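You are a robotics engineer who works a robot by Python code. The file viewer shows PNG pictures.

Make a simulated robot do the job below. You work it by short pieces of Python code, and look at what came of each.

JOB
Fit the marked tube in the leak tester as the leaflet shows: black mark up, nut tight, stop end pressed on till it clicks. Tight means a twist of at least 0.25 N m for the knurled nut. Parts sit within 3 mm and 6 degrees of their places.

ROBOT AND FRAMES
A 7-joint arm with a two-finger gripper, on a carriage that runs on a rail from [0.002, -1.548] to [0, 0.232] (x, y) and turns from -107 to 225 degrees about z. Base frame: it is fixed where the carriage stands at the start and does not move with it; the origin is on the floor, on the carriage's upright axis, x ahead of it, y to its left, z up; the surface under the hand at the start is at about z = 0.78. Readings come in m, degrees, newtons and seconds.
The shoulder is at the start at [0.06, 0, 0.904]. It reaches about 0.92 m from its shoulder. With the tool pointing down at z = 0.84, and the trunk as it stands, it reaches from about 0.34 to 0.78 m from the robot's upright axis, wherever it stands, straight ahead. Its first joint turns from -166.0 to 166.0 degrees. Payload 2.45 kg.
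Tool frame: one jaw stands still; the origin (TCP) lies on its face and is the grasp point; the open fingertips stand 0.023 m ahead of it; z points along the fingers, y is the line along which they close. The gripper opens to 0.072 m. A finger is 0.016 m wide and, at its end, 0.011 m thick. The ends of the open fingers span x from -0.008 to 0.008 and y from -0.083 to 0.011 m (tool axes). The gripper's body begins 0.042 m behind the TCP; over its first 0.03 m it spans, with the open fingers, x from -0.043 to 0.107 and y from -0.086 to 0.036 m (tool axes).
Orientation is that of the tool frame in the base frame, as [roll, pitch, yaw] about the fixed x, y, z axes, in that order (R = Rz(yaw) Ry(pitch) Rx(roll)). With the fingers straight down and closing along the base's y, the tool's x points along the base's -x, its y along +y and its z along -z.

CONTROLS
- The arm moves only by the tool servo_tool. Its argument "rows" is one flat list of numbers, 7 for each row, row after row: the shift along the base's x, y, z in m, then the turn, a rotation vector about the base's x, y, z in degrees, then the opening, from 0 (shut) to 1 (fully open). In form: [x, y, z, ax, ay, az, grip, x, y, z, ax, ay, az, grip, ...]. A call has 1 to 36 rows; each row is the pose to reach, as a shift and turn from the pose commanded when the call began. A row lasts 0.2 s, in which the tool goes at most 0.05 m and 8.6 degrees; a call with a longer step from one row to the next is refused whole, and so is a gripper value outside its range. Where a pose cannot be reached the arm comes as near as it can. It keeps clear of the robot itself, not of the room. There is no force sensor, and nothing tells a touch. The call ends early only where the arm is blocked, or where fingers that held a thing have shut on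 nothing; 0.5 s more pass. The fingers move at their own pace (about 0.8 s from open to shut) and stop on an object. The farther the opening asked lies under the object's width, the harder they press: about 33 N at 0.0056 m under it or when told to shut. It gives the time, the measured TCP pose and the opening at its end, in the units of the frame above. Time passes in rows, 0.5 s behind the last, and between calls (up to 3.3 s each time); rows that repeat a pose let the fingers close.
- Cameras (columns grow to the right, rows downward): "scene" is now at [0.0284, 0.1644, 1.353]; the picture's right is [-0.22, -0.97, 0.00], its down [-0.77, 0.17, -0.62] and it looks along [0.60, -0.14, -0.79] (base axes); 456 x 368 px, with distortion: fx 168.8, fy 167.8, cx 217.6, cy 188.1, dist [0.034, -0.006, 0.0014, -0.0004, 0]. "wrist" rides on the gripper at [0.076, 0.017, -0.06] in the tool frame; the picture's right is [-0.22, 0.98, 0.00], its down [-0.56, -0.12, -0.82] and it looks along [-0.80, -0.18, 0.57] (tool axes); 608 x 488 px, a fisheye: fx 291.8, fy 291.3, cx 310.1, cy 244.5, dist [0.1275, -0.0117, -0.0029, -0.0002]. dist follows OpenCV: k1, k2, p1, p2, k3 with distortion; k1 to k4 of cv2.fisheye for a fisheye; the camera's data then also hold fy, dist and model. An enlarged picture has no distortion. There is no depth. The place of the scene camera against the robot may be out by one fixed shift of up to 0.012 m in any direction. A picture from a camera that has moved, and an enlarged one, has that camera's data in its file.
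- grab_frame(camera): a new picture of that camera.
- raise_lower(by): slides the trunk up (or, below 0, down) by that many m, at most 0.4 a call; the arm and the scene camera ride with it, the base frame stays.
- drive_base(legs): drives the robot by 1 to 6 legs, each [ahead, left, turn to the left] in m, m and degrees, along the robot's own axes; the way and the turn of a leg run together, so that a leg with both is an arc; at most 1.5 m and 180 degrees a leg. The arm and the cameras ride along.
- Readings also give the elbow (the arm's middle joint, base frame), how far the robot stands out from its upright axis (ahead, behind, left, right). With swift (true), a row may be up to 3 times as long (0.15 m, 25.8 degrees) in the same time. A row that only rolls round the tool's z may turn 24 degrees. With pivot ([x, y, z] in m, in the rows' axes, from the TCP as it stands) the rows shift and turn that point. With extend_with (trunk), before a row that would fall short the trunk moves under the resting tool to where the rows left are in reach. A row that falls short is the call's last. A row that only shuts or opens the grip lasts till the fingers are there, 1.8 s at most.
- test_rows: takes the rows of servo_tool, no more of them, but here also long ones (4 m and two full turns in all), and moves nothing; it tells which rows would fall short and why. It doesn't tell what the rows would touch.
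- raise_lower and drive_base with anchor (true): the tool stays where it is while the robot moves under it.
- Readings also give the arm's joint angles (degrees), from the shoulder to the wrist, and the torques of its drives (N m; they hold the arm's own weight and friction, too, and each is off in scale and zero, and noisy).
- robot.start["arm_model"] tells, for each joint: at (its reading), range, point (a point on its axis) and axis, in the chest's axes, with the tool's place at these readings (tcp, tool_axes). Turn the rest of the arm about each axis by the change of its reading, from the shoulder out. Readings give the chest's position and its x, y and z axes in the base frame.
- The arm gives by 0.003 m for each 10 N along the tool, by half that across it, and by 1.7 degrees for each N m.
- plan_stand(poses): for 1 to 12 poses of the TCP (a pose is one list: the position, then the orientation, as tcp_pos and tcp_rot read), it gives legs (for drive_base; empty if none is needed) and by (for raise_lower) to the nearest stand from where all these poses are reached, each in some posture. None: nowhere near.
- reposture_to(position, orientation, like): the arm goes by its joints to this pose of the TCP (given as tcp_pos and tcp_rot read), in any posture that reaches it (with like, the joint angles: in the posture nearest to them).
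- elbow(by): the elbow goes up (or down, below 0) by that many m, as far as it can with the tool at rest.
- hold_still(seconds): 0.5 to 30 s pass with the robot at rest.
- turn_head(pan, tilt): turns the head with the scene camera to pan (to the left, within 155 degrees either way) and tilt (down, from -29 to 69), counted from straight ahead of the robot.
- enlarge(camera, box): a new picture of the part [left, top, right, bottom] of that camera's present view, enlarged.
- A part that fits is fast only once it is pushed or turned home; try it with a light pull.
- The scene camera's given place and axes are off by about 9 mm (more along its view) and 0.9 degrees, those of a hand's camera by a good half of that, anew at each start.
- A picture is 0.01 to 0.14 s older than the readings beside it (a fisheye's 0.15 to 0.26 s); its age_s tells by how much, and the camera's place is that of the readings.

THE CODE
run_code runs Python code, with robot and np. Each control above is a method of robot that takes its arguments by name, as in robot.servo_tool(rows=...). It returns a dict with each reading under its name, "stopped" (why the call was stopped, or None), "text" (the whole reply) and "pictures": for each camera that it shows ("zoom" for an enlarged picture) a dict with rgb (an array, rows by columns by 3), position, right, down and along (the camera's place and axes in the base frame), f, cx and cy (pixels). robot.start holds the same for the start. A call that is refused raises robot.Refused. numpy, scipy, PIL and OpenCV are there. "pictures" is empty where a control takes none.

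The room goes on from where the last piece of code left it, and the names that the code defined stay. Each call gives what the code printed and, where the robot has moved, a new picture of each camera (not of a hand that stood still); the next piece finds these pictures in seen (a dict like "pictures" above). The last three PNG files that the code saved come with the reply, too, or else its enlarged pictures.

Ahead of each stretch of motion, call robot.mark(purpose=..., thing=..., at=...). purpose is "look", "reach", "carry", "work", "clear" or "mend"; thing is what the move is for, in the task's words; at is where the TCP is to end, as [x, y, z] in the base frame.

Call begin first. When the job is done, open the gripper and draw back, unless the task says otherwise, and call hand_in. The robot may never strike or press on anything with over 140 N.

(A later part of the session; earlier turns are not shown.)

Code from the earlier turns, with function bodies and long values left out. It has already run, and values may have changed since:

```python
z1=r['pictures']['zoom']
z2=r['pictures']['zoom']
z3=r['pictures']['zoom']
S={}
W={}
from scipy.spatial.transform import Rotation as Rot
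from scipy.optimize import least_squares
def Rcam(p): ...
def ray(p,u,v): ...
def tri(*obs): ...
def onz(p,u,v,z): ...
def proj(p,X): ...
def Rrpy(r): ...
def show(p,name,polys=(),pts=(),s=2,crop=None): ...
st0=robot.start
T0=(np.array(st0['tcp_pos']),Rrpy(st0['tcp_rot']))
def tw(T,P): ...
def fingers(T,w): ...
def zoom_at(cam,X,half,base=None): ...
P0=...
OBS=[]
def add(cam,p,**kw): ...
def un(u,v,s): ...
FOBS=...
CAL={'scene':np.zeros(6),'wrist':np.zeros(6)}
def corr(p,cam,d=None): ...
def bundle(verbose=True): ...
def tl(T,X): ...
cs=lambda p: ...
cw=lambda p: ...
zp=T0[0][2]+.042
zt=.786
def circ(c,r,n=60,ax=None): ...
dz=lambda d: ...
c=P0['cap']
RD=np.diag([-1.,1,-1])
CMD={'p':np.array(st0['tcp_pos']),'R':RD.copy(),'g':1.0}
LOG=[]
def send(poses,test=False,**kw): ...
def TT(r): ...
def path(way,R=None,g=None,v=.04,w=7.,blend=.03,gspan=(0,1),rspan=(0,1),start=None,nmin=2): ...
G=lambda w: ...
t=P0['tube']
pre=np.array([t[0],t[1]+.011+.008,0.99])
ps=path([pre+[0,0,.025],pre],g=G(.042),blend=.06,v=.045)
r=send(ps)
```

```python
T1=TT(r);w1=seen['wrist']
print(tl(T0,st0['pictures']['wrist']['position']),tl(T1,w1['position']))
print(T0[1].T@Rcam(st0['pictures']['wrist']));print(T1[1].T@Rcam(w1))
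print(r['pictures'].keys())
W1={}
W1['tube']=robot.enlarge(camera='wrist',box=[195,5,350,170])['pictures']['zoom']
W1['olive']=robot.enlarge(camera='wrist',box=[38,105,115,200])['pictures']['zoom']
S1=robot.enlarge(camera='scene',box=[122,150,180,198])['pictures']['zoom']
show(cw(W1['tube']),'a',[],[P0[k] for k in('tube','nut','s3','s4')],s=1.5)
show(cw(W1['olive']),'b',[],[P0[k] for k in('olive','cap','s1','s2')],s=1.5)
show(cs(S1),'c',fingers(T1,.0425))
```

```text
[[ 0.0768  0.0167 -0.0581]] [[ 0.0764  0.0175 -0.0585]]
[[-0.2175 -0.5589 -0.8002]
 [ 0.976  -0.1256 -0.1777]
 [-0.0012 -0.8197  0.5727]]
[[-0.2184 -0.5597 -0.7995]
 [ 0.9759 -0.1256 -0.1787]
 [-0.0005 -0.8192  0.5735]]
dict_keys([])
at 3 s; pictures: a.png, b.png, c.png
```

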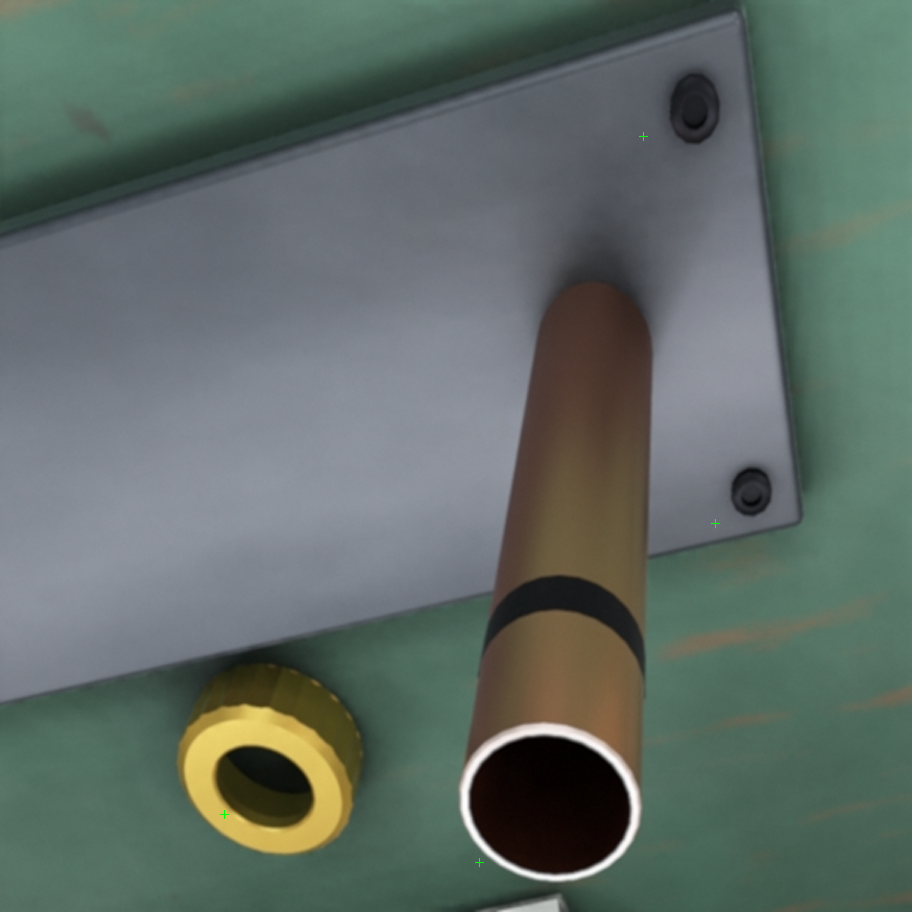

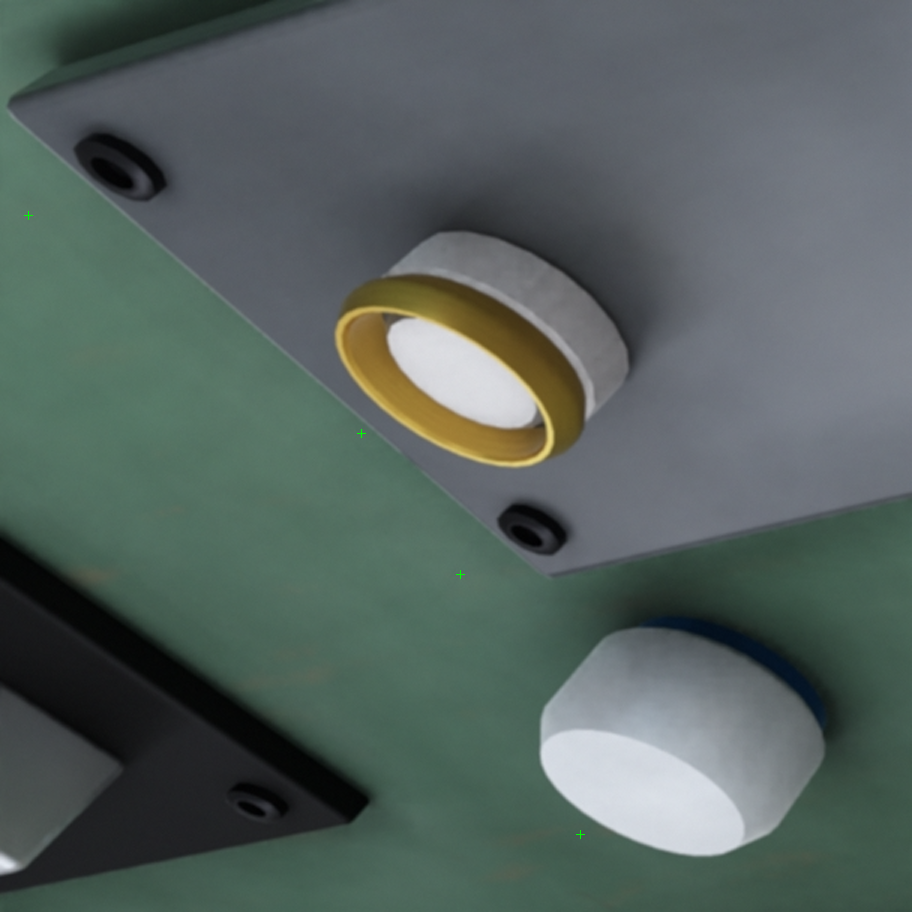

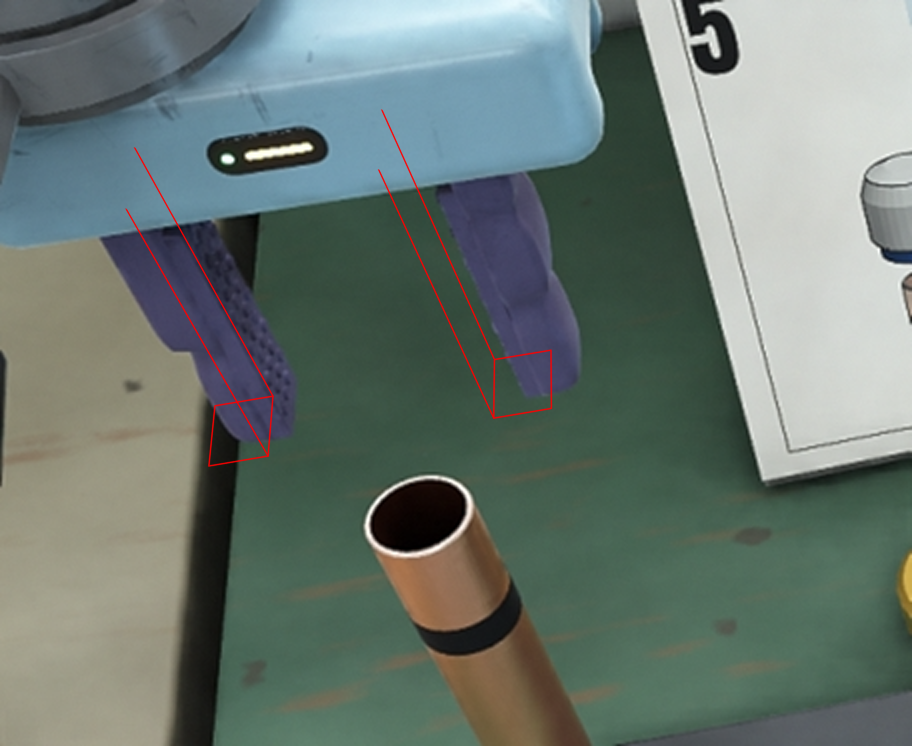

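```python
def addu(cam,p,s,sig=1.0,**kw):
    add(cam,p,**{k:un(v[0],v[1],s)+(v[2] if len(v)>2 else sig,) for k,v in kw.items()})
addu('wrist',W1['tube'],1.5,tube=(550,804,1.5),nut=(265,786),s3=(751.5,494),s4=(695,110))
addu('wrist',W1['olive'],1.5,sig=2,olive=(446,387),cap=(643,793),s1=(529,532),s2=(115,171),t1=(254,805))
FOBS+=[('scene',S1,T1,.0425,(0,0,1),*un(293,436,2)),('scene',S1,T1,.0425,(0,0,-1),*un(297,383,2)),('scene',S1,T1,.0425,(1,0,1),*un(526,398,2))]
bundle()
```

```text
cost 26.069945409736615 scene [ 0.0105  0.0107 -0.0023] [-0.4678 -0.4376  0.1221] wrist [ 0.0038 -0.0019 -0.0114] [ 0.3771 -0.5364 -0.6684] finger [ 0.0075  0.023   0.0076 -0.0311  0.0006]
cap [ 0.4744 -0.0095  0.8072] [0.0013 0.0006 0.0012]
gauge [ 0.4353 -0.2639  0.8713] [0.0017 0.0011 0.0022]
nut [0.4713 0.1973 0.7957] [0.0012 0.0007 0.0013]
olive [0.4031 0.038  0.8092] [0.0012 0.0006 0.0011]
s1 [0.4336 0.0024 0.7902] [0.0014 0.0006 0.0011]
s2 [0.3734 0.0024 0.7903] [0.0013 0.0006 0.0011]
s3 [0.4334 0.3233 0.7902] [0.0012 0.0007 0.0011]
s4 [0.3734 0.3234 0.7902] [0.0011 0.0007 0.0011]
sock [ 0.4334 -0.1679  0.8521] [0.0014 0.0007 0.0015]
t1 [ 0.4736 -0.1182  0.7865] [0.0015 0.0007 0.0013]
t2 [ 0.3932 -0.118   0.7865] [0.0014 0.0007 0.0013]
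t3 [ 0.3932 -0.3096  0.7865] [0.0016 0.0009 0.0013]
tube [0.4031 0.2992 0.9279] [0.001  0.0006 0.0011]
('scene', 0, 'olive', array([-0.7,  0.4]))
('scene', 0, 'cap', array([0.2, 0.6]))
('scene', 0, 's1', array([-0.2,  0.5]))
('scene', 0, 's2', array([-0.4,  0.2]))
('scene', 0, 'sock', array([0.3, 0.4]))
('scene', 0, 't1', array([-0.8, -0.2]))
('scene', 0, 't2', array([-0.7, -0.8]))
('scene', 0, 't3', array([ 0.2, -0.7]))
('scene', 0, 'gauge', array([-0.4, -0.3]))
('scene', 0, 'nut', array([-0.1,  0.4]))
('scene', 0, 'tube', array([0.3, 1.1]))
('scene', 0, 's3', array([ 1.8, -2.2]))
('scene', 0, 's4', array([-0. , -1.6]))
('wrist', 2, 'olive', array([-0.3,  0.3]))
('wrist', 2, 'cap', array([0.2, 0.4]))
('wrist', 2, 's1', array([-0.2,  0. ]))
('wrist', 2, 's2', array([-0.4,  0.1]))
('wrist', 2, 'sock', array([0.2, 0.2]))
('wrist', 2, 't1', array([-0.5, -0.4]))
('wrist', 2, 't2', array([-0.4, -0.3]))
('wrist', 2, 't3', array([ 0.1, -0.3]))
('wrist', 2, 'gauge', array([-0.2, -0.2]))
('wrist', 2, 'nut', array([0.2, 0.9]))
('wrist', 2, 'tube', array([ 1.1, -2.2]))
('wrist', 2, 's3', array([ 0.5, -1.5]))
('wrist', 2, 's4', array([0.1, 0.5]))
('wrist', 3, 'tube', array([0.3, 1.5]))
('wrist', 3, 'nut', array([-0.2,  0.1]))
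('wrist', 3, 's3', array([0.3, 0.2]))
('wrist', 3, 's4', array([-0. , -0.4]))
('wrist', 3, 'olive', array([-0.9,  0.2]))
('wrist', 3, 'cap', array([-0.1,  0.5]))
('wrist', 3, 's1', array([0.1, 0.8]))
('wrist', 3, 's2', array([ 0. , -0.4]))
('wrist', 3, 't1', array([0.2, 0.4]))
('wrist', 2, (0, 0, 1), array([ 2.3, -0.1]))
('wrist', 2, (0, 1, 1), array([-0.5,  3. ]))
('wrist', 2, (1, 0, 1), array([ 0.6, -1.1]))
('wrist', 2, (1, 0, -1), array([ 1.3, -0.7]))
('wrist', 2, (1, 1, 1), array([-0. , -4.4]))
('wrist', 2, (1, 1, -1), array([-1.1, -0.2]))
('scene', 0, (0, 0, 1), array([ 1. , -1.2]))
('scene', 0, (0, 1, 1), array([3.1, 0.2]))
('scene', 0, (1, 0, 1), array([-0.1, -0.9]))
('scene', 0, (1, 0, -1), array([ 0.7, -0.9]))
('scene', 1, (0, 0, 1), array([ 0.8, -1.2]))
('scene', 1, (0, 0, -1), array([ 0.9, -2.4]))
('scene', 1, (1, 0, 1), array([-1., -1.]))
[[-0.      0.0002 -0.     -0.0011 -0.0002 -0.0004]
 [ 0.     -0.0002  0.      0.001   0.0002  0.0004]
 [-0.     -0.0005  0.      0.0008 -0.0001  0.0003]
 [ 0.      0.0004 -0.     -0.0007 -0.0001 -0.0004]]
at 3 s; pictures: none, as the robot has not moved
```

```python
print(S1['position'],S1['right'],S1['down'],S1['along'])
t=P0['tube'];n=P0['nut']
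show(cw(W1['tube']),'a',[circ(t,.011),circ(t+dz(-.14),.011),circ(t+dz(-.026),.011),circ(n,.0118),circ(n+dz(-.002),.021),circ(n+dz(-.017),.021)],s=1.5)
o=P0['olive'];c=P0['cap']
show(cw(W1['olive']),'b',[circ(o,.0118),circ(o+dz(-.0045),.014),circ(o+dz(-.009),.0128),circ(o+dz(-.021),.0135),circ(c,.015),circ(c+dz(-.006),.018),circ(c+dz(-.022),.018),circ(c+dz(-.029),.015)],s=1.5)
```

```text
[0.0285 0.1645 1.353 ] [-0.2227 -0.9749  0.    ] [-0.7655  0.1748 -0.6193] [ 0.6037 -0.1379 -0.7852]
at 3 s; pictures: a.png, b.png
```

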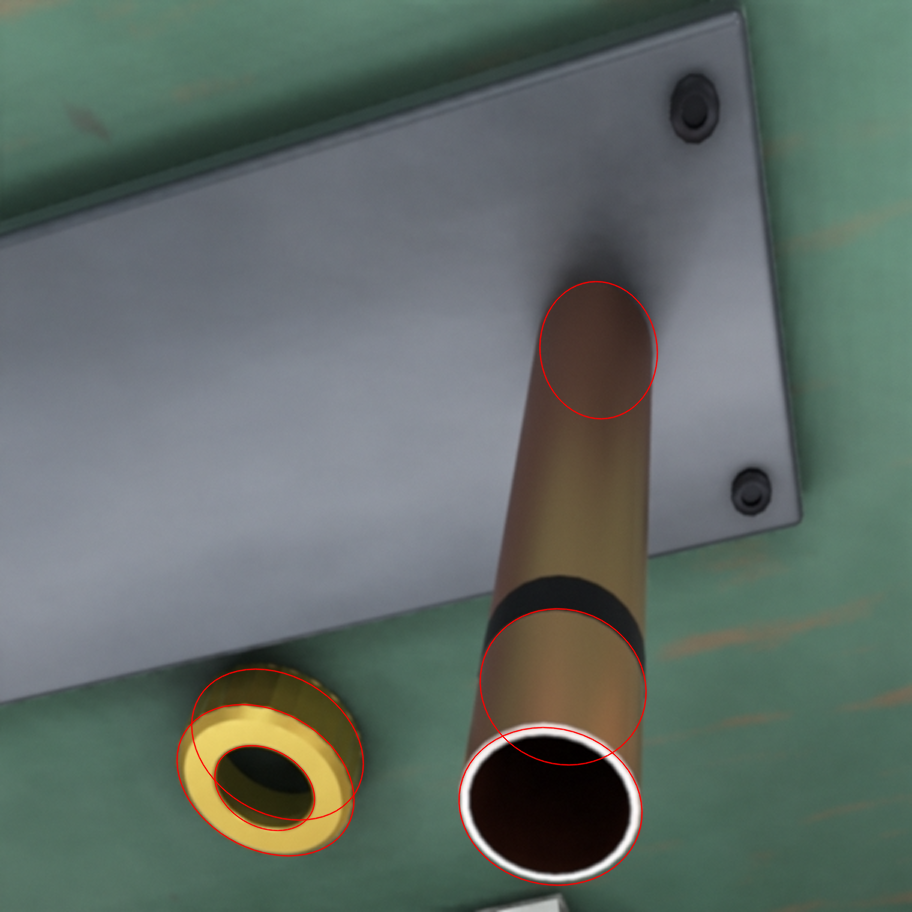

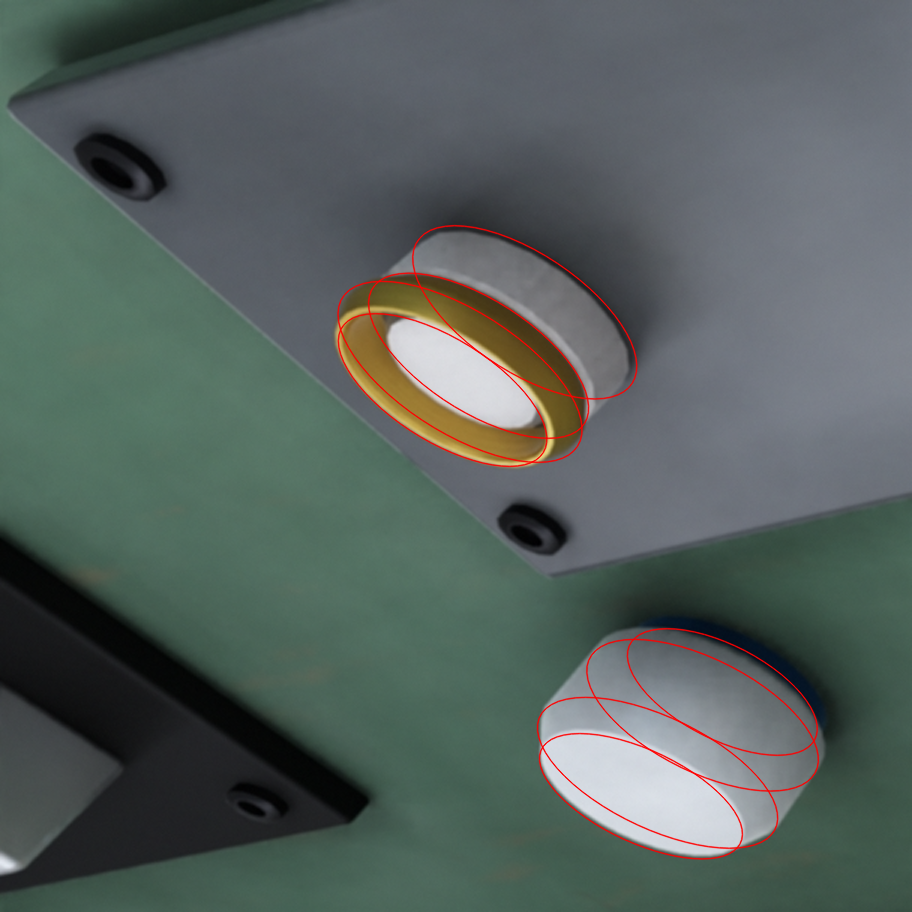

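```python
gp=np.array([0.4025,0.3108,0.907])
robot.mark(purpose='reach',thing='marked tube',at=[0.4031,0.3104,0.907])
ps=path([[gp[0],0.315,0.96],[gp[0],0.314,0.915],gp],v=.025,blend=.01,g=G(.036))
ps+=[(gp,RD,0.0)]
r=send(ps)
```

```text
t 5.5 stopped None tcp [0.4051, 0.308, 0.9065] err mm [ 2.6 -2.8 -0.5] rot err [-0.1  0.  -0.1] w 0.0212
   q [-17.3, 25.2, 32.6, 107.3, -33.4, 61.3, 41.5] tau [-1.13, -17.78, 2.27, -6.78, -0.07, -0.06, 0.03] chest [-0.0006, -0.0001, 0.9052]
at 6 s; pictures: scene, wrist
```

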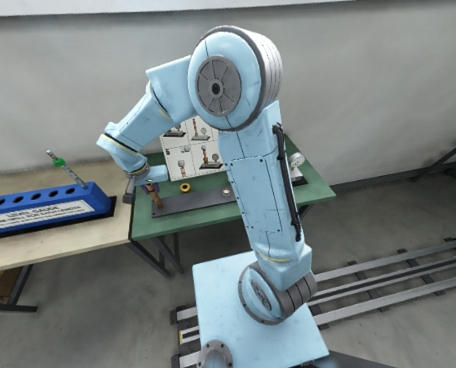

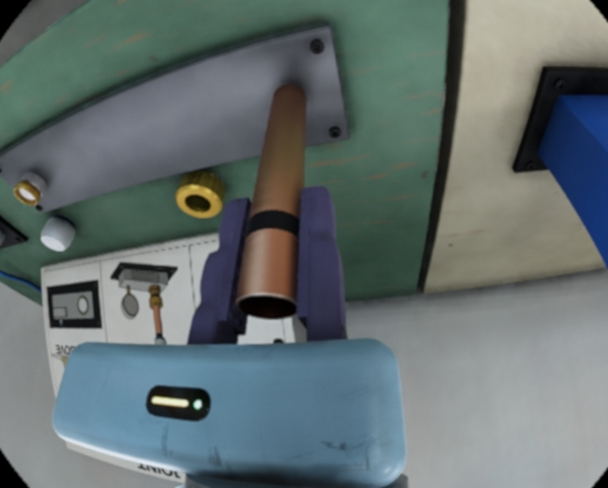

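```python
T2=TT(r);w2=seen['wrist']
g_=robot.grab_frame(camera='wrist');print(g_['text'])
print(tl(T2,w2['position']));print(T2[1].T@Rcam(w2))
W2={}
W2['tube']=robot.enlarge(camera='wrist',box=[170,25,360,225])['pictures']['zoom']
W2['top']=robot.enlarge(camera='wrist',box=[195,175,345,335])['pictures']['zoom']
W2['olive']=robot.enlarge(camera='wrist',box=[5,165,85,258])['pictures']['zoom']
show(cw(W2['tube']),'a',[circ(t+dz(-.14),.011)],[P0[k] for k in('nut','s3','s4')],s=1.5)
show(cw(W2['top']),'b',[circ(t,.011),circ(t+dz(-.026),.011)]+fingers(T2,.0212),s=1.5)
show(cw(W2['olive']),'c',[],[P0[k] for k in('olive','cap','s1','s2')],s=1.5)
```

```text
taken
[[ 0.077   0.0181 -0.0589]]
[[-0.2197 -0.5585 -0.7998]
 [ 0.9755 -0.1261 -0.18  ]
 [-0.0002 -0.8198  0.5726]]
at 6 s; pictures: a.png, b.png, c.png
```

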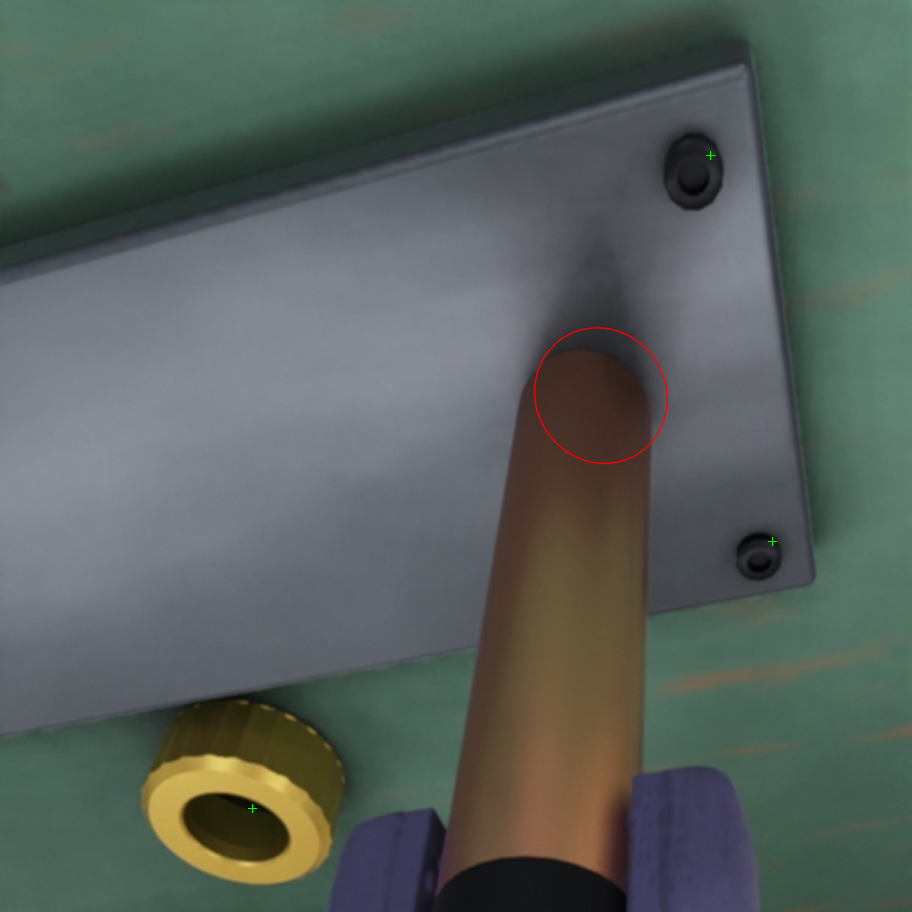

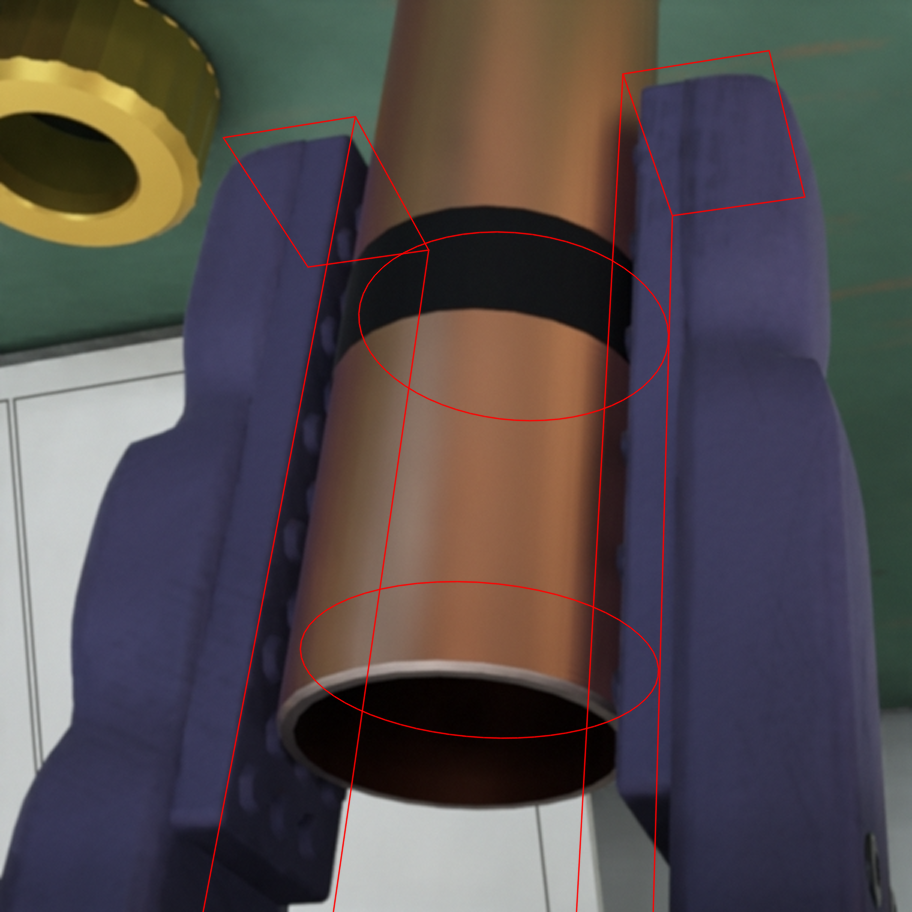

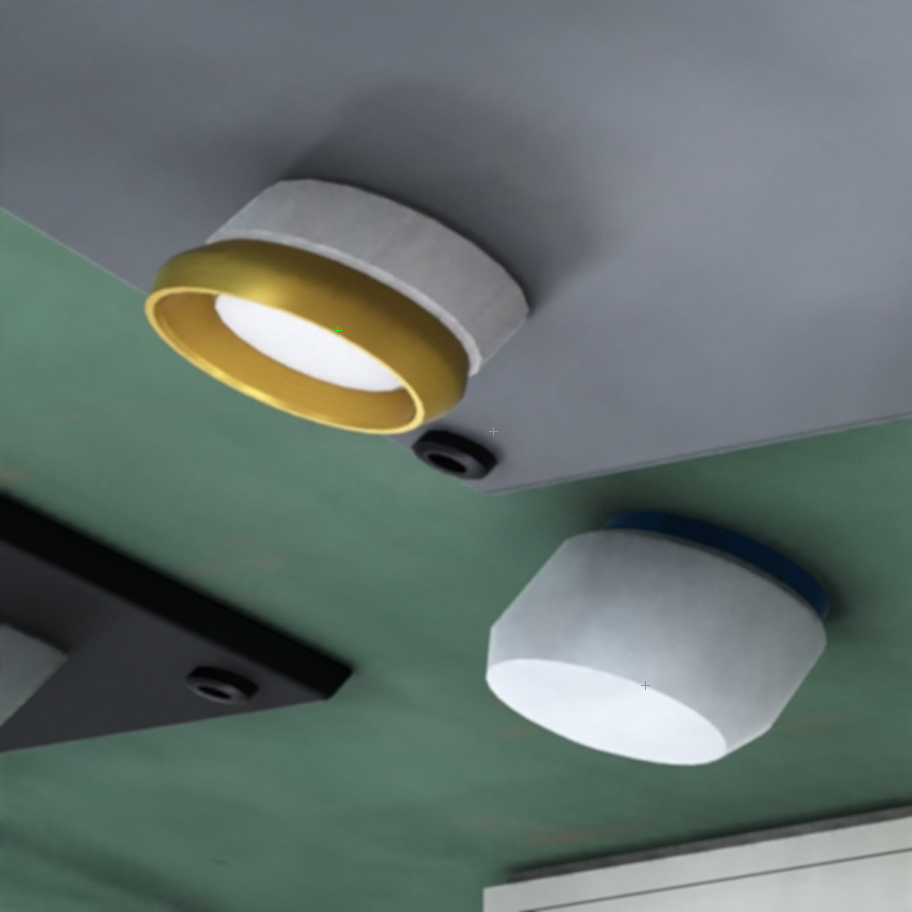

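```python
def pnp(obs,cam='wrist',rs=.01,ps_=.01):
    def f(d):
        r=[]
        for p,k,u,v,s in obs: r+=list((proj(corr(p,cam,CAL[cam]+d),P0[k])[0]-[u,v])/s)
        return np.r_[r,d[:3]/ps_,d[3:]/rs]
    s=least_squares(f,np.zeros(6),x_scale=.001);R=Rcam(obs[0][0])
    print('shift mm',R@s.x[:3]*1000,'rot deg',np.degrees(R@s.x[3:]),'res',s.fun[:-6].round(1));return s.x
n0=len(OBS)
addu('wrist',W2['tube'],1.5,nut=(236,826),s3=(759,560),s4=(693.5,175))
addu('wrist',W2['olive'],1.5,sig=2,olive=(287,361),cap=(607,712),s1=(450,462),t1=(218,690))
d2=pnp([o[1:] for o in OBS[n0:]])
print(W2['tube']['position'],w2['position'],W2['tube']['age_s'])
```

```text
shift mm [-0.3053  1.7487 -4.7313] rot deg [ 0.1986 -0.0061  0.1224] res [ 0.4  0.1 -0.2  0.3 -0.1 -0.2 -0.2  0.3  0.2  0.6  0.4 -0.8 -0.4 -0.2]
[0.3281 0.3263 0.9654] [0.3281 0.3263 0.9654] 0.223
at 6 s; pictures: none, as the robot has not moved
```

```python
NS={}
def bundle(verbose=False,sp=.0005,sr=.001,free=()):
    names=sorted({o[2] for o in OBS})
    kf=lambda o:(o[0],)+(tuple(float(a) for a in np.round(o[1]['position'],3)) if o[0]=='wrist' else tuple(float(a) for a in np.round(o[1]['position'],2)))
    keys=list(dict.fromkeys(kf(o) for o in OBS+FOBS))
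    kO=[keys.index(kf(o)) for o in OBS];kF=[keys.index(kf(o)) for o in FOBS]
    tk=list(dict.fromkeys(tuple(o[2][0]) for o in FOBS if o[0]=='scene'))
    n=len(names);m=len(keys)
    SP=np.array([.01 if i in free else (sp if k[0]=='wrist' else .0002) for i,k in enumerate(keys)])[:,None]
    SR=np.array([.005 if i in free else (sr if k[0]=='wrist' else .0002) for i,k in enumerate(keys)])[:,None]
    x0=np.r_[CAL['scene'],CAL['wrist'],.007,.023,.009,-.03,0.0,np.array([P0[k] for k in names]).ravel(),np.zeros(6*m+3*len(tk))]
    def f(x,det=False):
        C={'scene':x[:6],'wrist':x[6:12]};h1,z1_,h2,z2_,ins=x[12:17];P=dict(zip(names,x[17:17+3*n].reshape(-1,3)));N=x[17+3*n:17+3*n+6*m].reshape(-1,6);TN=x[17+3*n+6*m:].reshape(-1,3)
        r=[];D=[]
        for (cam,p,k,u,v,s),i in zip(OBS,kO):
            e=proj(corr(p,cam,C[cam]+N[i]),P[k])[0]-[u,v];r+=list(e/s*1.5);D.append((cam,i,k,e.round(1)))
        for (cam,p,T,w,(fi,en,si),u,v),i in zip(FOBS,kF):
            xt=[si*(h2 if en else h1),-w-ins if fi else ins,z2_ if en else z1_]
            if cam=='wrist': e=proj(corr(p,cam,C[cam]),tw(Tcam(p),xt))[0]-[u,v]
            else: e=proj(corr(p,cam,C[cam]+N[i]),tw(T,xt)+TN[tk.index(tuple(T[0]))])[0]-[u,v]
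            r+=list(e/1.5);D.append((cam,i,(fi,en,si),e.round(1)))
        r+=list(C['scene'][:3]/.009)+list(C['scene'][3:]/.012)+list(C['wrist'][:3]/[.004,.004,.007])+list(C['wrist'][3:]/.007)
        r+=[(h1-.0075)/.001,(z1_-.023)/.0005,(ins-.0002)/.0004]
        r+=list((N[:,:3]/SP).ravel())+list((N[:,3:]/SR).ravel())+list(TN.ravel()/max(sp,.0008))
        r+=[(P[a][2]-P['s1'][2])/.0001 for a in('s2','s3','s4')]+[(P[a][2]-P['t1'][2])/.0001 for a in('t2','t3')]
        return (D,P,N,TN) if det else np.array(r)
    s=least_squares(f,x0,x_scale=.001,loss='soft_l1',f_scale=2)
    D,P,N,TN=f(s.x,True);CAL['scene']=s.x[:6];CAL['wrist']=s.x[6:12]
    sd=np.sqrt(np.diag(np.linalg.inv(s.jac.T@s.jac)))
    print('cost',round(s.cost,1),'scene',s.x[:3],np.degrees(s.x[3:6]),'wrist',s.x[6:9],np.degrees(s.x[9:12]),'sd',sd[6:9],np.degrees(sd[9:12]),'finger',s.x[12:17])
    for i,k in enumerate(names): P0[k]=P[k]
    print({k:P[k].round(4).tolist() for k in names})
    if verbose:
        for d in D: print(d)
    for i,k in enumerate(keys):
        R=Rcam((OBS+FOBS)[(kO+kF).index(i)][1]);print(i,k,(R@N[i,:3]*1000).round(2),np.degrees(R@N[i,3:]).round(2));NS[i]=N[i]
    print('TN',(TN*1000).round(1).tolist())
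MP=np.mean([tl(T,p['position'])[0] for T,p in((T0,st0['pictures']['wrist']),(T1,w1),(T2,w2))],0)
MR=Rot.from_matrix([T[1].T@Rcam(p) for T,p in((T0,st0['pictures']['wrist']),(T1,w1),(T2,w2))]).mean().as_matrix()
def Tcam(p):
    R=Rot.from_matrix(Rcam(p)@MR.T).as_matrix();return (np.array(p['position'])-R@MP,R)
for p in(st0['pictures']['wrist'],w1,w2): print(Tcam(p)[0],Rot.from_matrix(Tcam(p)[1]@RD.T).as_rotvec(degrees=True))
FOBS+=[('wrist',W2['top'],T2,.0212,(0,0,1),*un(642,88,1.5)),('wrist',W2['top'],T2,.0212,(0,1,1),*un(618,793,1.5))]
for fr in[(),(1,),(2,),(3,)]:
    print('free',fr);bundle(free=fr)
```

```text
[ 0.3328 -0.1531  1.1654] [ 0.0288 -0.0205  0.0594]
[0.4042 0.3095 0.9902] [-0.0016  0.2406 -0.0906]
[0.4048 0.3085 0.9069] [-0.127  -0.0201 -0.1688]
free ()
cost 48.0 scene [ 0.0102  0.0108 -0.001 ] [-0.4067 -0.4208  0.2429] wrist [ 0.0031 -0.0025 -0.0117] [ 0.378  -0.4051 -0.4456] sd [0.0003 0.0005 0.0008] [0.1322 0.0976 0.0654] finger [ 0.0075  0.023   0.0076 -0.0314  0.0007]
{'cap': [0.4736, -0.0093, 0.8102], 'gauge': [0.4341, -0.2624, 0.8735], 'nut': [0.4709, 0.1964, 0.7991], 'olive': [0.4027, 0.038, 0.8123], 's1': [0.433, 0.0027, 0.7936], 's2': [0.3731, 0.0027, 0.7936], 's3': [0.4335, 0.3223, 0.7936], 's4': [0.3736, 0.3225, 0.7936], 'sock': [0.4326, -0.167, 0.8543], 't1': [0.4728, -0.1174, 0.7895], 't2': [0.3927, -0.1171, 0.7895], 't3': [0.3922, -0.3072, 0.7895], 'tube': [0.4032, 0.2977, 0.9307]}
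0 ('scene', 0.03, 0.16, 1.35) [-0. -0. -0.] [0. 0. 0.]
1 ('wrist', 0.256, -0.136, 1.224) [ 0.03  0.   -0.11] [-0.02 -0.   -0.04]
2 ('wrist', 0.328, 0.327, 1.049) [ 1.02 -1.21  3.86] [-0.11  0.   -0.02]
3 ('wrist', 0.328, 0.326, 0.965) [ 0.42  0.85 -1.05] [0.1  0.01 0.09]
TN [[0.1, 0.3, -0.4], [-0.3, -0.2, -0.3]]
free (1,)
cost 46.6 scene [ 0.0101  0.0105 -0.001 ] [-0.4381 -0.4192  0.2446] wrist [ 0.0029 -0.0023 -0.0119] [ 0.426  -0.2815 -0.4445] sd [0.0004 0.0005 0.0008] [0.1471 0.1531 0.0826] finger [ 0.0075  0.023   0.0076 -0.0315  0.0007]
{'cap': [0.4738, -0.0093, 0.8098], 'gauge': [0.4345, -0.2628, 0.8728], 'nut': [0.471, 0.1965, 0.7988], 'olive': [0.4028, 0.0381, 0.812], 's1': [0.4332, 0.0027, 0.7932], 's2': [0.3732, 0.0027, 0.7932], 's3': [0.4335, 0.3225, 0.7932], 's4': [0.3735, 0.3225, 0.7932], 'sock': [0.4329, -0.1671, 0.8538], 't1': [0.4731, -0.1175, 0.7888], 't2': [0.3929, -0.1172, 0.7888], 't3': [0.3925, -0.3077, 0.7888], 'tube': [0.4031, 0.2977, 0.9308]}
0 ('scene', 0.03, 0.16, 1.35) [-0. -0. -0.] [0. 0. 0.]
1 ('wrist', 0.256, -0.136, 1.224) [-0.2   0.36 -0.37] [-0.14 -0.08 -0.15]
2 ('wrist', 0.328, 0.327, 1.049) [ 1.09 -1.32  3.79] [-0.12 -0.   -0.06]
3 ('wrist', 0.328, 0.326, 0.965) [ 0.42  0.84 -1.12] [0.09 0.01 0.06]
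TN [[0.1, 0.4, -0.5], [-0.3, -0.2, -0.4]]
free (2,)
cost 23.9 scene [ 0.0115  0.0101 -0.0009] [-0.4036 -0.5118  0.2364] wrist [ 0.003  -0.0025 -0.0118] [ 0.3345 -0.3025 -0.4177] sd [0.0003 0.0005 0.0008] [0.1335 0.0987 0.0639] finger [ 0.0075  0.023   0.0076 -0.0314  0.0007]
{'cap': [0.4729, -0.0092, 0.8121], 'gauge': [0.4335, -0.2613, 0.8752], 'nut': [0.4702, 0.196, 0.801], 'olive': [0.4022, 0.0379, 0.8141], 's1': [0.4324, 0.0027, 0.7955], 's2': [0.3727, 0.0027, 0.7955], 's3': [0.4327, 0.3217, 0.7955], 's4': [0.3729, 0.3217, 0.7955], 'sock': [0.4321, -0.1663, 0.856], 't1': [0.4721, -0.1168, 0.7914], 't2': [0.3923, -0.1166, 0.7914], 't3': [0.392, -0.306, 0.7914], 'tube': [0.4024, 0.2968, 0.9326]}
0 ('scene', 0.03, 0.16, 1.35) [-0. -0. -0.] [0. 0. 0.]
1 ('wrist', 0.256, -0.136, 1.224) [-0.02 -0.03 -0.06] [-0.02  0.   -0.05]
2 ('wrist', 0.328, 0.327, 1.049) [ 0.38 -2.37  5.85] [-0.07  0.05 -0.01]
3 ('wrist', 0.328, 0.326, 0.965) [-0.05  0.23  0.09] [ 0.01 -0.    0.05]
TN [[0.1, 0.1, -0.0], [0.1, -0.6, -0.0]]
free (3,)
cost 35.0 scene [ 0.0092  0.0112 -0.0012] [-0.4536 -0.3607  0.2169] wrist [ 0.0032 -0.0026 -0.0115] [ 0.3323 -0.4517 -0.4826] sd [0.0003 0.0005 0.0008] [0.1379 0.0957 0.0732] finger [ 0.0075  0.023   0.0076 -0.0313  0.0007]
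{'cap': [0.4751, -0.0097, 0.807], 'gauge': [0.4358, -0.2645, 0.8704], 'nut': [0.4723, 0.1971, 0.7959], 'olive': [0.4038, 0.0379, 0.8092], 's1': [0.4343, 0.0023, 0.7903], 's2': [0.374, 0.0024, 0.7903], 's3': [0.4346, 0.3235, 0.7903], 's4': [0.3744, 0.3236, 0.7903], 'sock': [0.4341, -0.1682, 0.8513], 't1': [0.4744, -0.1184, 0.7861], 't2': [0.3938, -0.1181, 0.7861], 't3': [0.3934, -0.3096, 0.7861], 'tube': [0.4039, 0.2988, 0.9284]}
0 ('scene', 0.03, 0.16, 1.35) [-0. -0. -0.] [0. 0. 0.]
1 ('wrist', 0.256, -0.136, 1.224) [-0.05 -0.37 -0.29] [-0.05  0.01 -0.04]
2 ('wrist', 0.328, 0.327, 1.049) [ 1.24 -0.16  2.1 ] [-0.03 -0.02  0.03]
3 ('wrist', 0.328, 0.326, 0.965) [ 0.91  2.04 -3.46] [0.15 0.02 0.14]
TN [[0.0, 0.6, -0.8], [-1.0, 0.3, -0.8]]
at 6 s; pictures: none, as the robot has not moved
```

```python
bundle(free=(2,))
sk=P0['sock'].copy()
hov=np.array([sk[0]+.0018,sk[1]+.0112,0.981])
robot.mark(purpose='carry',thing='marked tube',at=[float(hov[0]),float(hov[1]),0.945])
ps=path([[0.404,0.3088,0.914],[0.404,0.3088,1.03],[hov[0],hov[1],1.02],hov],v=.04,blend=[.003,.03,.04])
print(len(ps),send(ps,test=True)['text'])
r=send(ps)
r=robot.hold_still(seconds=.5);print(r['tcp_pos'],r['tcp_rot'],r['joint torques'])
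```

```text
cost 23.9 scene [ 0.0115  0.0101 -0.0009] [-0.4036 -0.5118  0.2364] wrist [ 0.003  -0.0025 -0.0118] [ 0.3345 -0.3025 -0.4177] sd [0.0003 0.0005 0.0008] [0.1335 0.0987 0.0639] finger [ 0.0075  0.023   0.0076 -0.0314  0.0007]
{'cap': [0.4729, -0.0092, 0.8121], 'gauge': [0.4335, -0.2613, 0.8752], 'nut': [0.4702, 0.196, 0.801], 'olive': [0.4022, 0.0379, 0.8141], 's1': [0.4324, 0.0027, 0.7955], 's2': [0.3727, 0.0027, 0.7955], 's3': [0.4327, 0.3217, 0.7955], 's4': [0.3729, 0.3217, 0.7955], 'sock': [0.4321, -0.1663, 0.856], 't1': [0.4721, -0.1168, 0.7914], 't2': [0.3923, -0.1166, 0.7914], 't3': [0.392, -0.306, 0.7914], 'tube': [0.4024, 0.2968, 0.9326]}
0 ('scene', 0.03, 0.16, 1.35) [-0. -0. -0.] [0. 0. 0.]
1 ('wrist', 0.256, -0.136, 1.224) [-0.02 -0.03 -0.06] [-0.02  0.   -0.05]
2 ('wrist', 0.328, 0.327, 1.049) [ 0.38 -2.37  5.85] [-0.07  0.05 -0.01]
3 ('wrist', 0.328, 0.326, 0.965) [-0.05  0.23  0.09] [ 0.01 -0.    0.05]
TN [[0.1, 0.1, -0.0], [0.1, -0.6, -0.0]]
18 every row is in reach
t 9.6 stopped None tcp [0.4347, -0.1566, 0.9814] err mm [ 0.8 -1.5  0.4] rot err [-0.  -0.1 -0.1] w 0.0212
   q [31.0, 10.1, 9.6, 110.9, -21.0, 69.4, -39.6] tau [-0.84, -13.92, 0.25, -6.86, -0.17, -0.2, 0.06] chest [-0.0007, -0.0, 0.9049]
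[0.4346, -0.156, 0.9813] [-180.0, 0.0, 179.9] [-0.36, -14.79, 0.1, -7.39, -0.17, -0.11, 0.0]
at 10 s; pictures: scene, wrist
```

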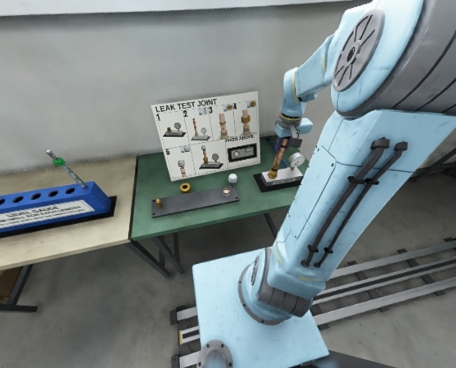

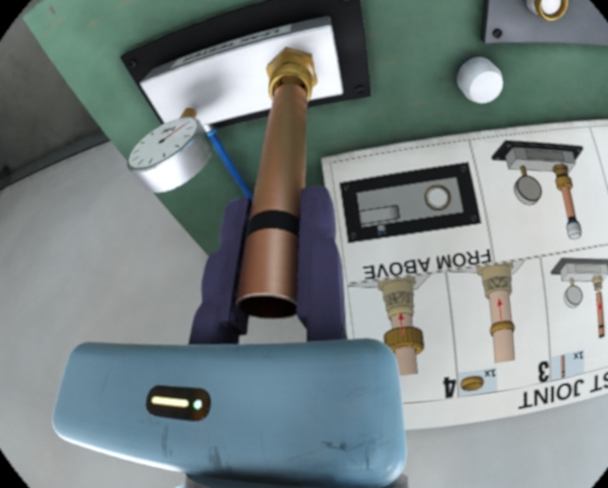

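```python
T3=TT(r);w3=seen['wrist']
W3={};S3={}
W3['sock']=robot.enlarge(camera='wrist',box=[250,38,335,125])['pictures']['zoom']
S3['sock']=robot.enlarge(camera='scene',box=[258,154,292,183])['pictures']['zoom']
S3['hand']=robot.enlarge(camera='scene',box=[255,95,330,160])['pictures']['zoom']
W3['t']=robot.enlarge(camera='wrist',box=[115,0,380,200])['pictures']['zoom']
W3['cap']=robot.enlarge(camera='wrist',box=[450,0,575,110])['pictures']['zoom']
tb_t=tl(Tcam(w2),P0['tube']+dz(-.139))[0];print(tb_t)
tb=tw(Tcam(W3['sock']),tb_t)[0];print(tb,sk)
L=[circ(tb,.011),circ(sk,.0115),circ(sk+dz(-.001),.0143)]
show(cw(W3['sock']),'a',L,s=1.5);show(cs(S3['sock']),'b',L);show(cs(S3['hand']),'c',fingers(T3,.0212))
```

```text
[ 0.0024 -0.0115  0.1134]
[ 0.4331 -0.1664  0.8681] [ 0.4321 -0.1663  0.856 ]
at 10 s; pictures: a.png, b.png, c.png
```

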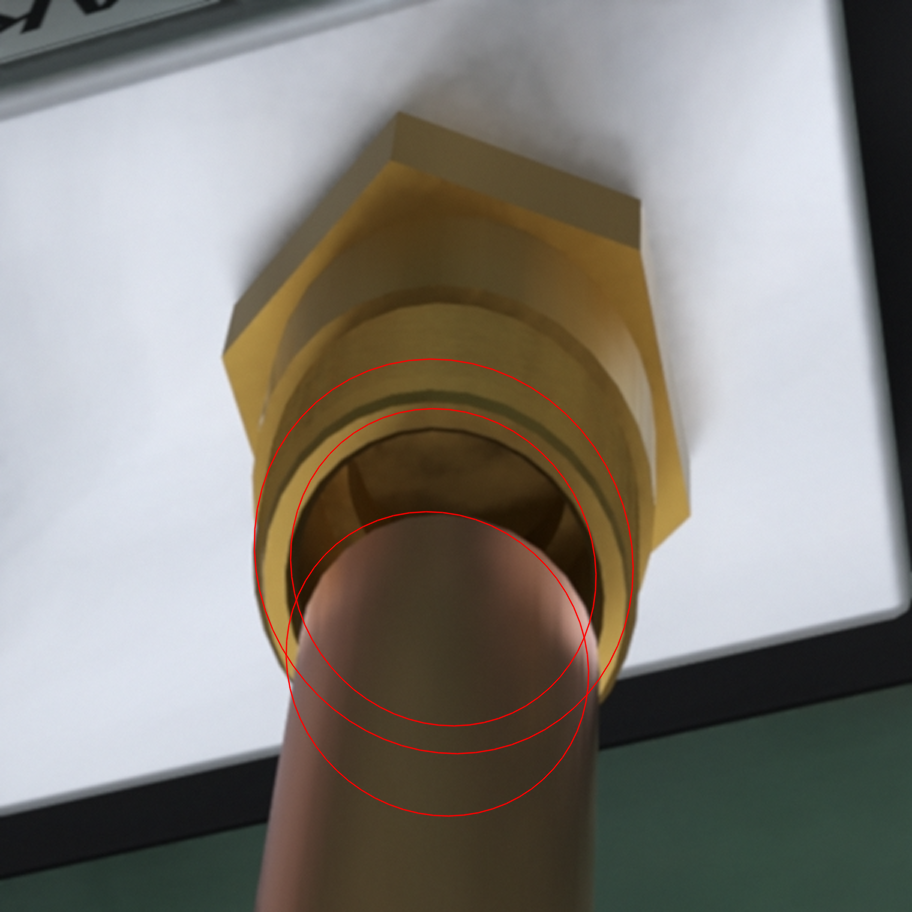

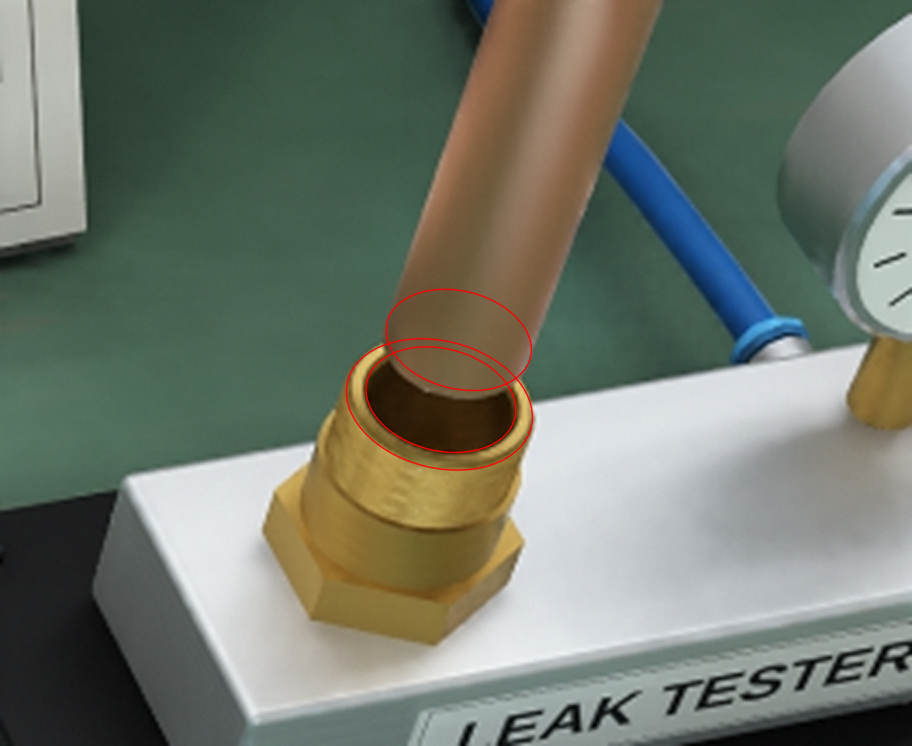

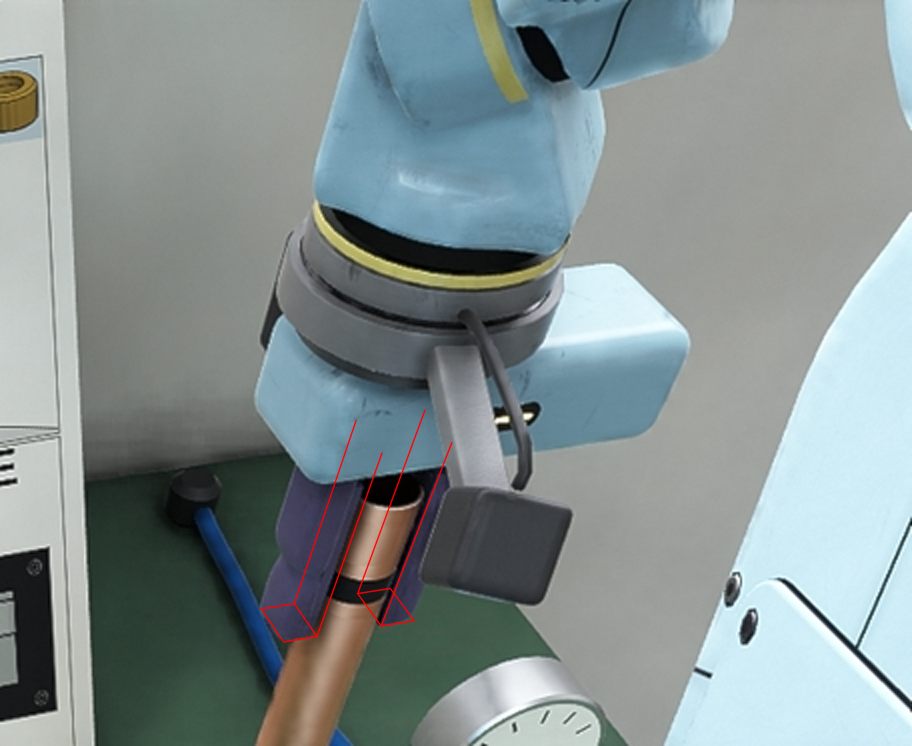

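```python
def cfit(c0,items,ax=None,prior=.02):
    """items: (corrected pic, scale, radius, dz, pts)"""
    c0=np.array(c0,float);a=np.array([0,0,1.]) if ax is None else np.array(ax)
    def f(c):
        r=[]
        for p,s,rad,d,pts in items:
            uv=proj(p,circ(c+a*d,rad,360,ax))
            for q in pts:
                q=np.array(un(*q,s));i=np.argmin(np.linalg.norm(uv[:-1]-q,axis=1));tg=uv[i+1]-uv[i-1 if i else -2];tg/=np.linalg.norm(tg)
                e=q-uv[i];r.append(tg[0]*e[1]-tg[1]*e[0])
        return np.r_[r,(c-c0)/prior]
    s=least_squares(f,c0,x_scale=.001,diff_step=1e-5);print(s.x,s.fun[:-3].round(1));return s.x
A=cw(W3['sock']);B=cs(S3['sock'])
skf=cfit(sk,[(A,1.5,.012,0,[(432,428),(286,595),(603,620),(330,477),(545,480)]),(A,1.5,.0143,-.001,[(432,391),(255,570),(636,600)]),
 (cs(S['sock']),2,.012,0,[(403,255),(592,285),(483,199),(513,332)]),(cs(S['sock']),2,.0143,-.001,[(375,258),(613,285)])])
tbf=cfit(tb,[(A,1.5,.011,0,[(430,515),(305,607),(595,640),(350,545),(540,555)]),(B,2,.011,0,[(465,398),(420,386),(389,352),(510,388)])])
print('offset mm',(skf-tbf)*1000)
show(cw(W3['t']),'a',[],[P0[k] for k in('t1','t2','t3','gauge')],s=1.5);show(cw(W3['cap']),'b',[],[P0[k] for k in('cap','s1','olive')],s=1.5)
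show(B,'c',[circ(tbf,.011),circ(skf,.012),circ(skf+dz(-.001),.0143),circ(skf+dz(-.014),.0143),circ(skf+dz(-.028),.0155)])
```

```text
[ 0.4345 -0.167   0.8547] [ 1.4  0.7  2.4 -1.9 -2.2 -1.3  1.6  3.7 -2.8  2.6 -4.5  3.2  0.9  4. ]
[ 0.4343 -0.1662  0.8661] [-0.4  0.1  1.8 -0.6 -0.8  1.9  0.5 -3.   3.4]
offset mm [  0.1836  -0.8882 -11.4303]
at 10 s; pictures: a.png, b.png, c.png
```

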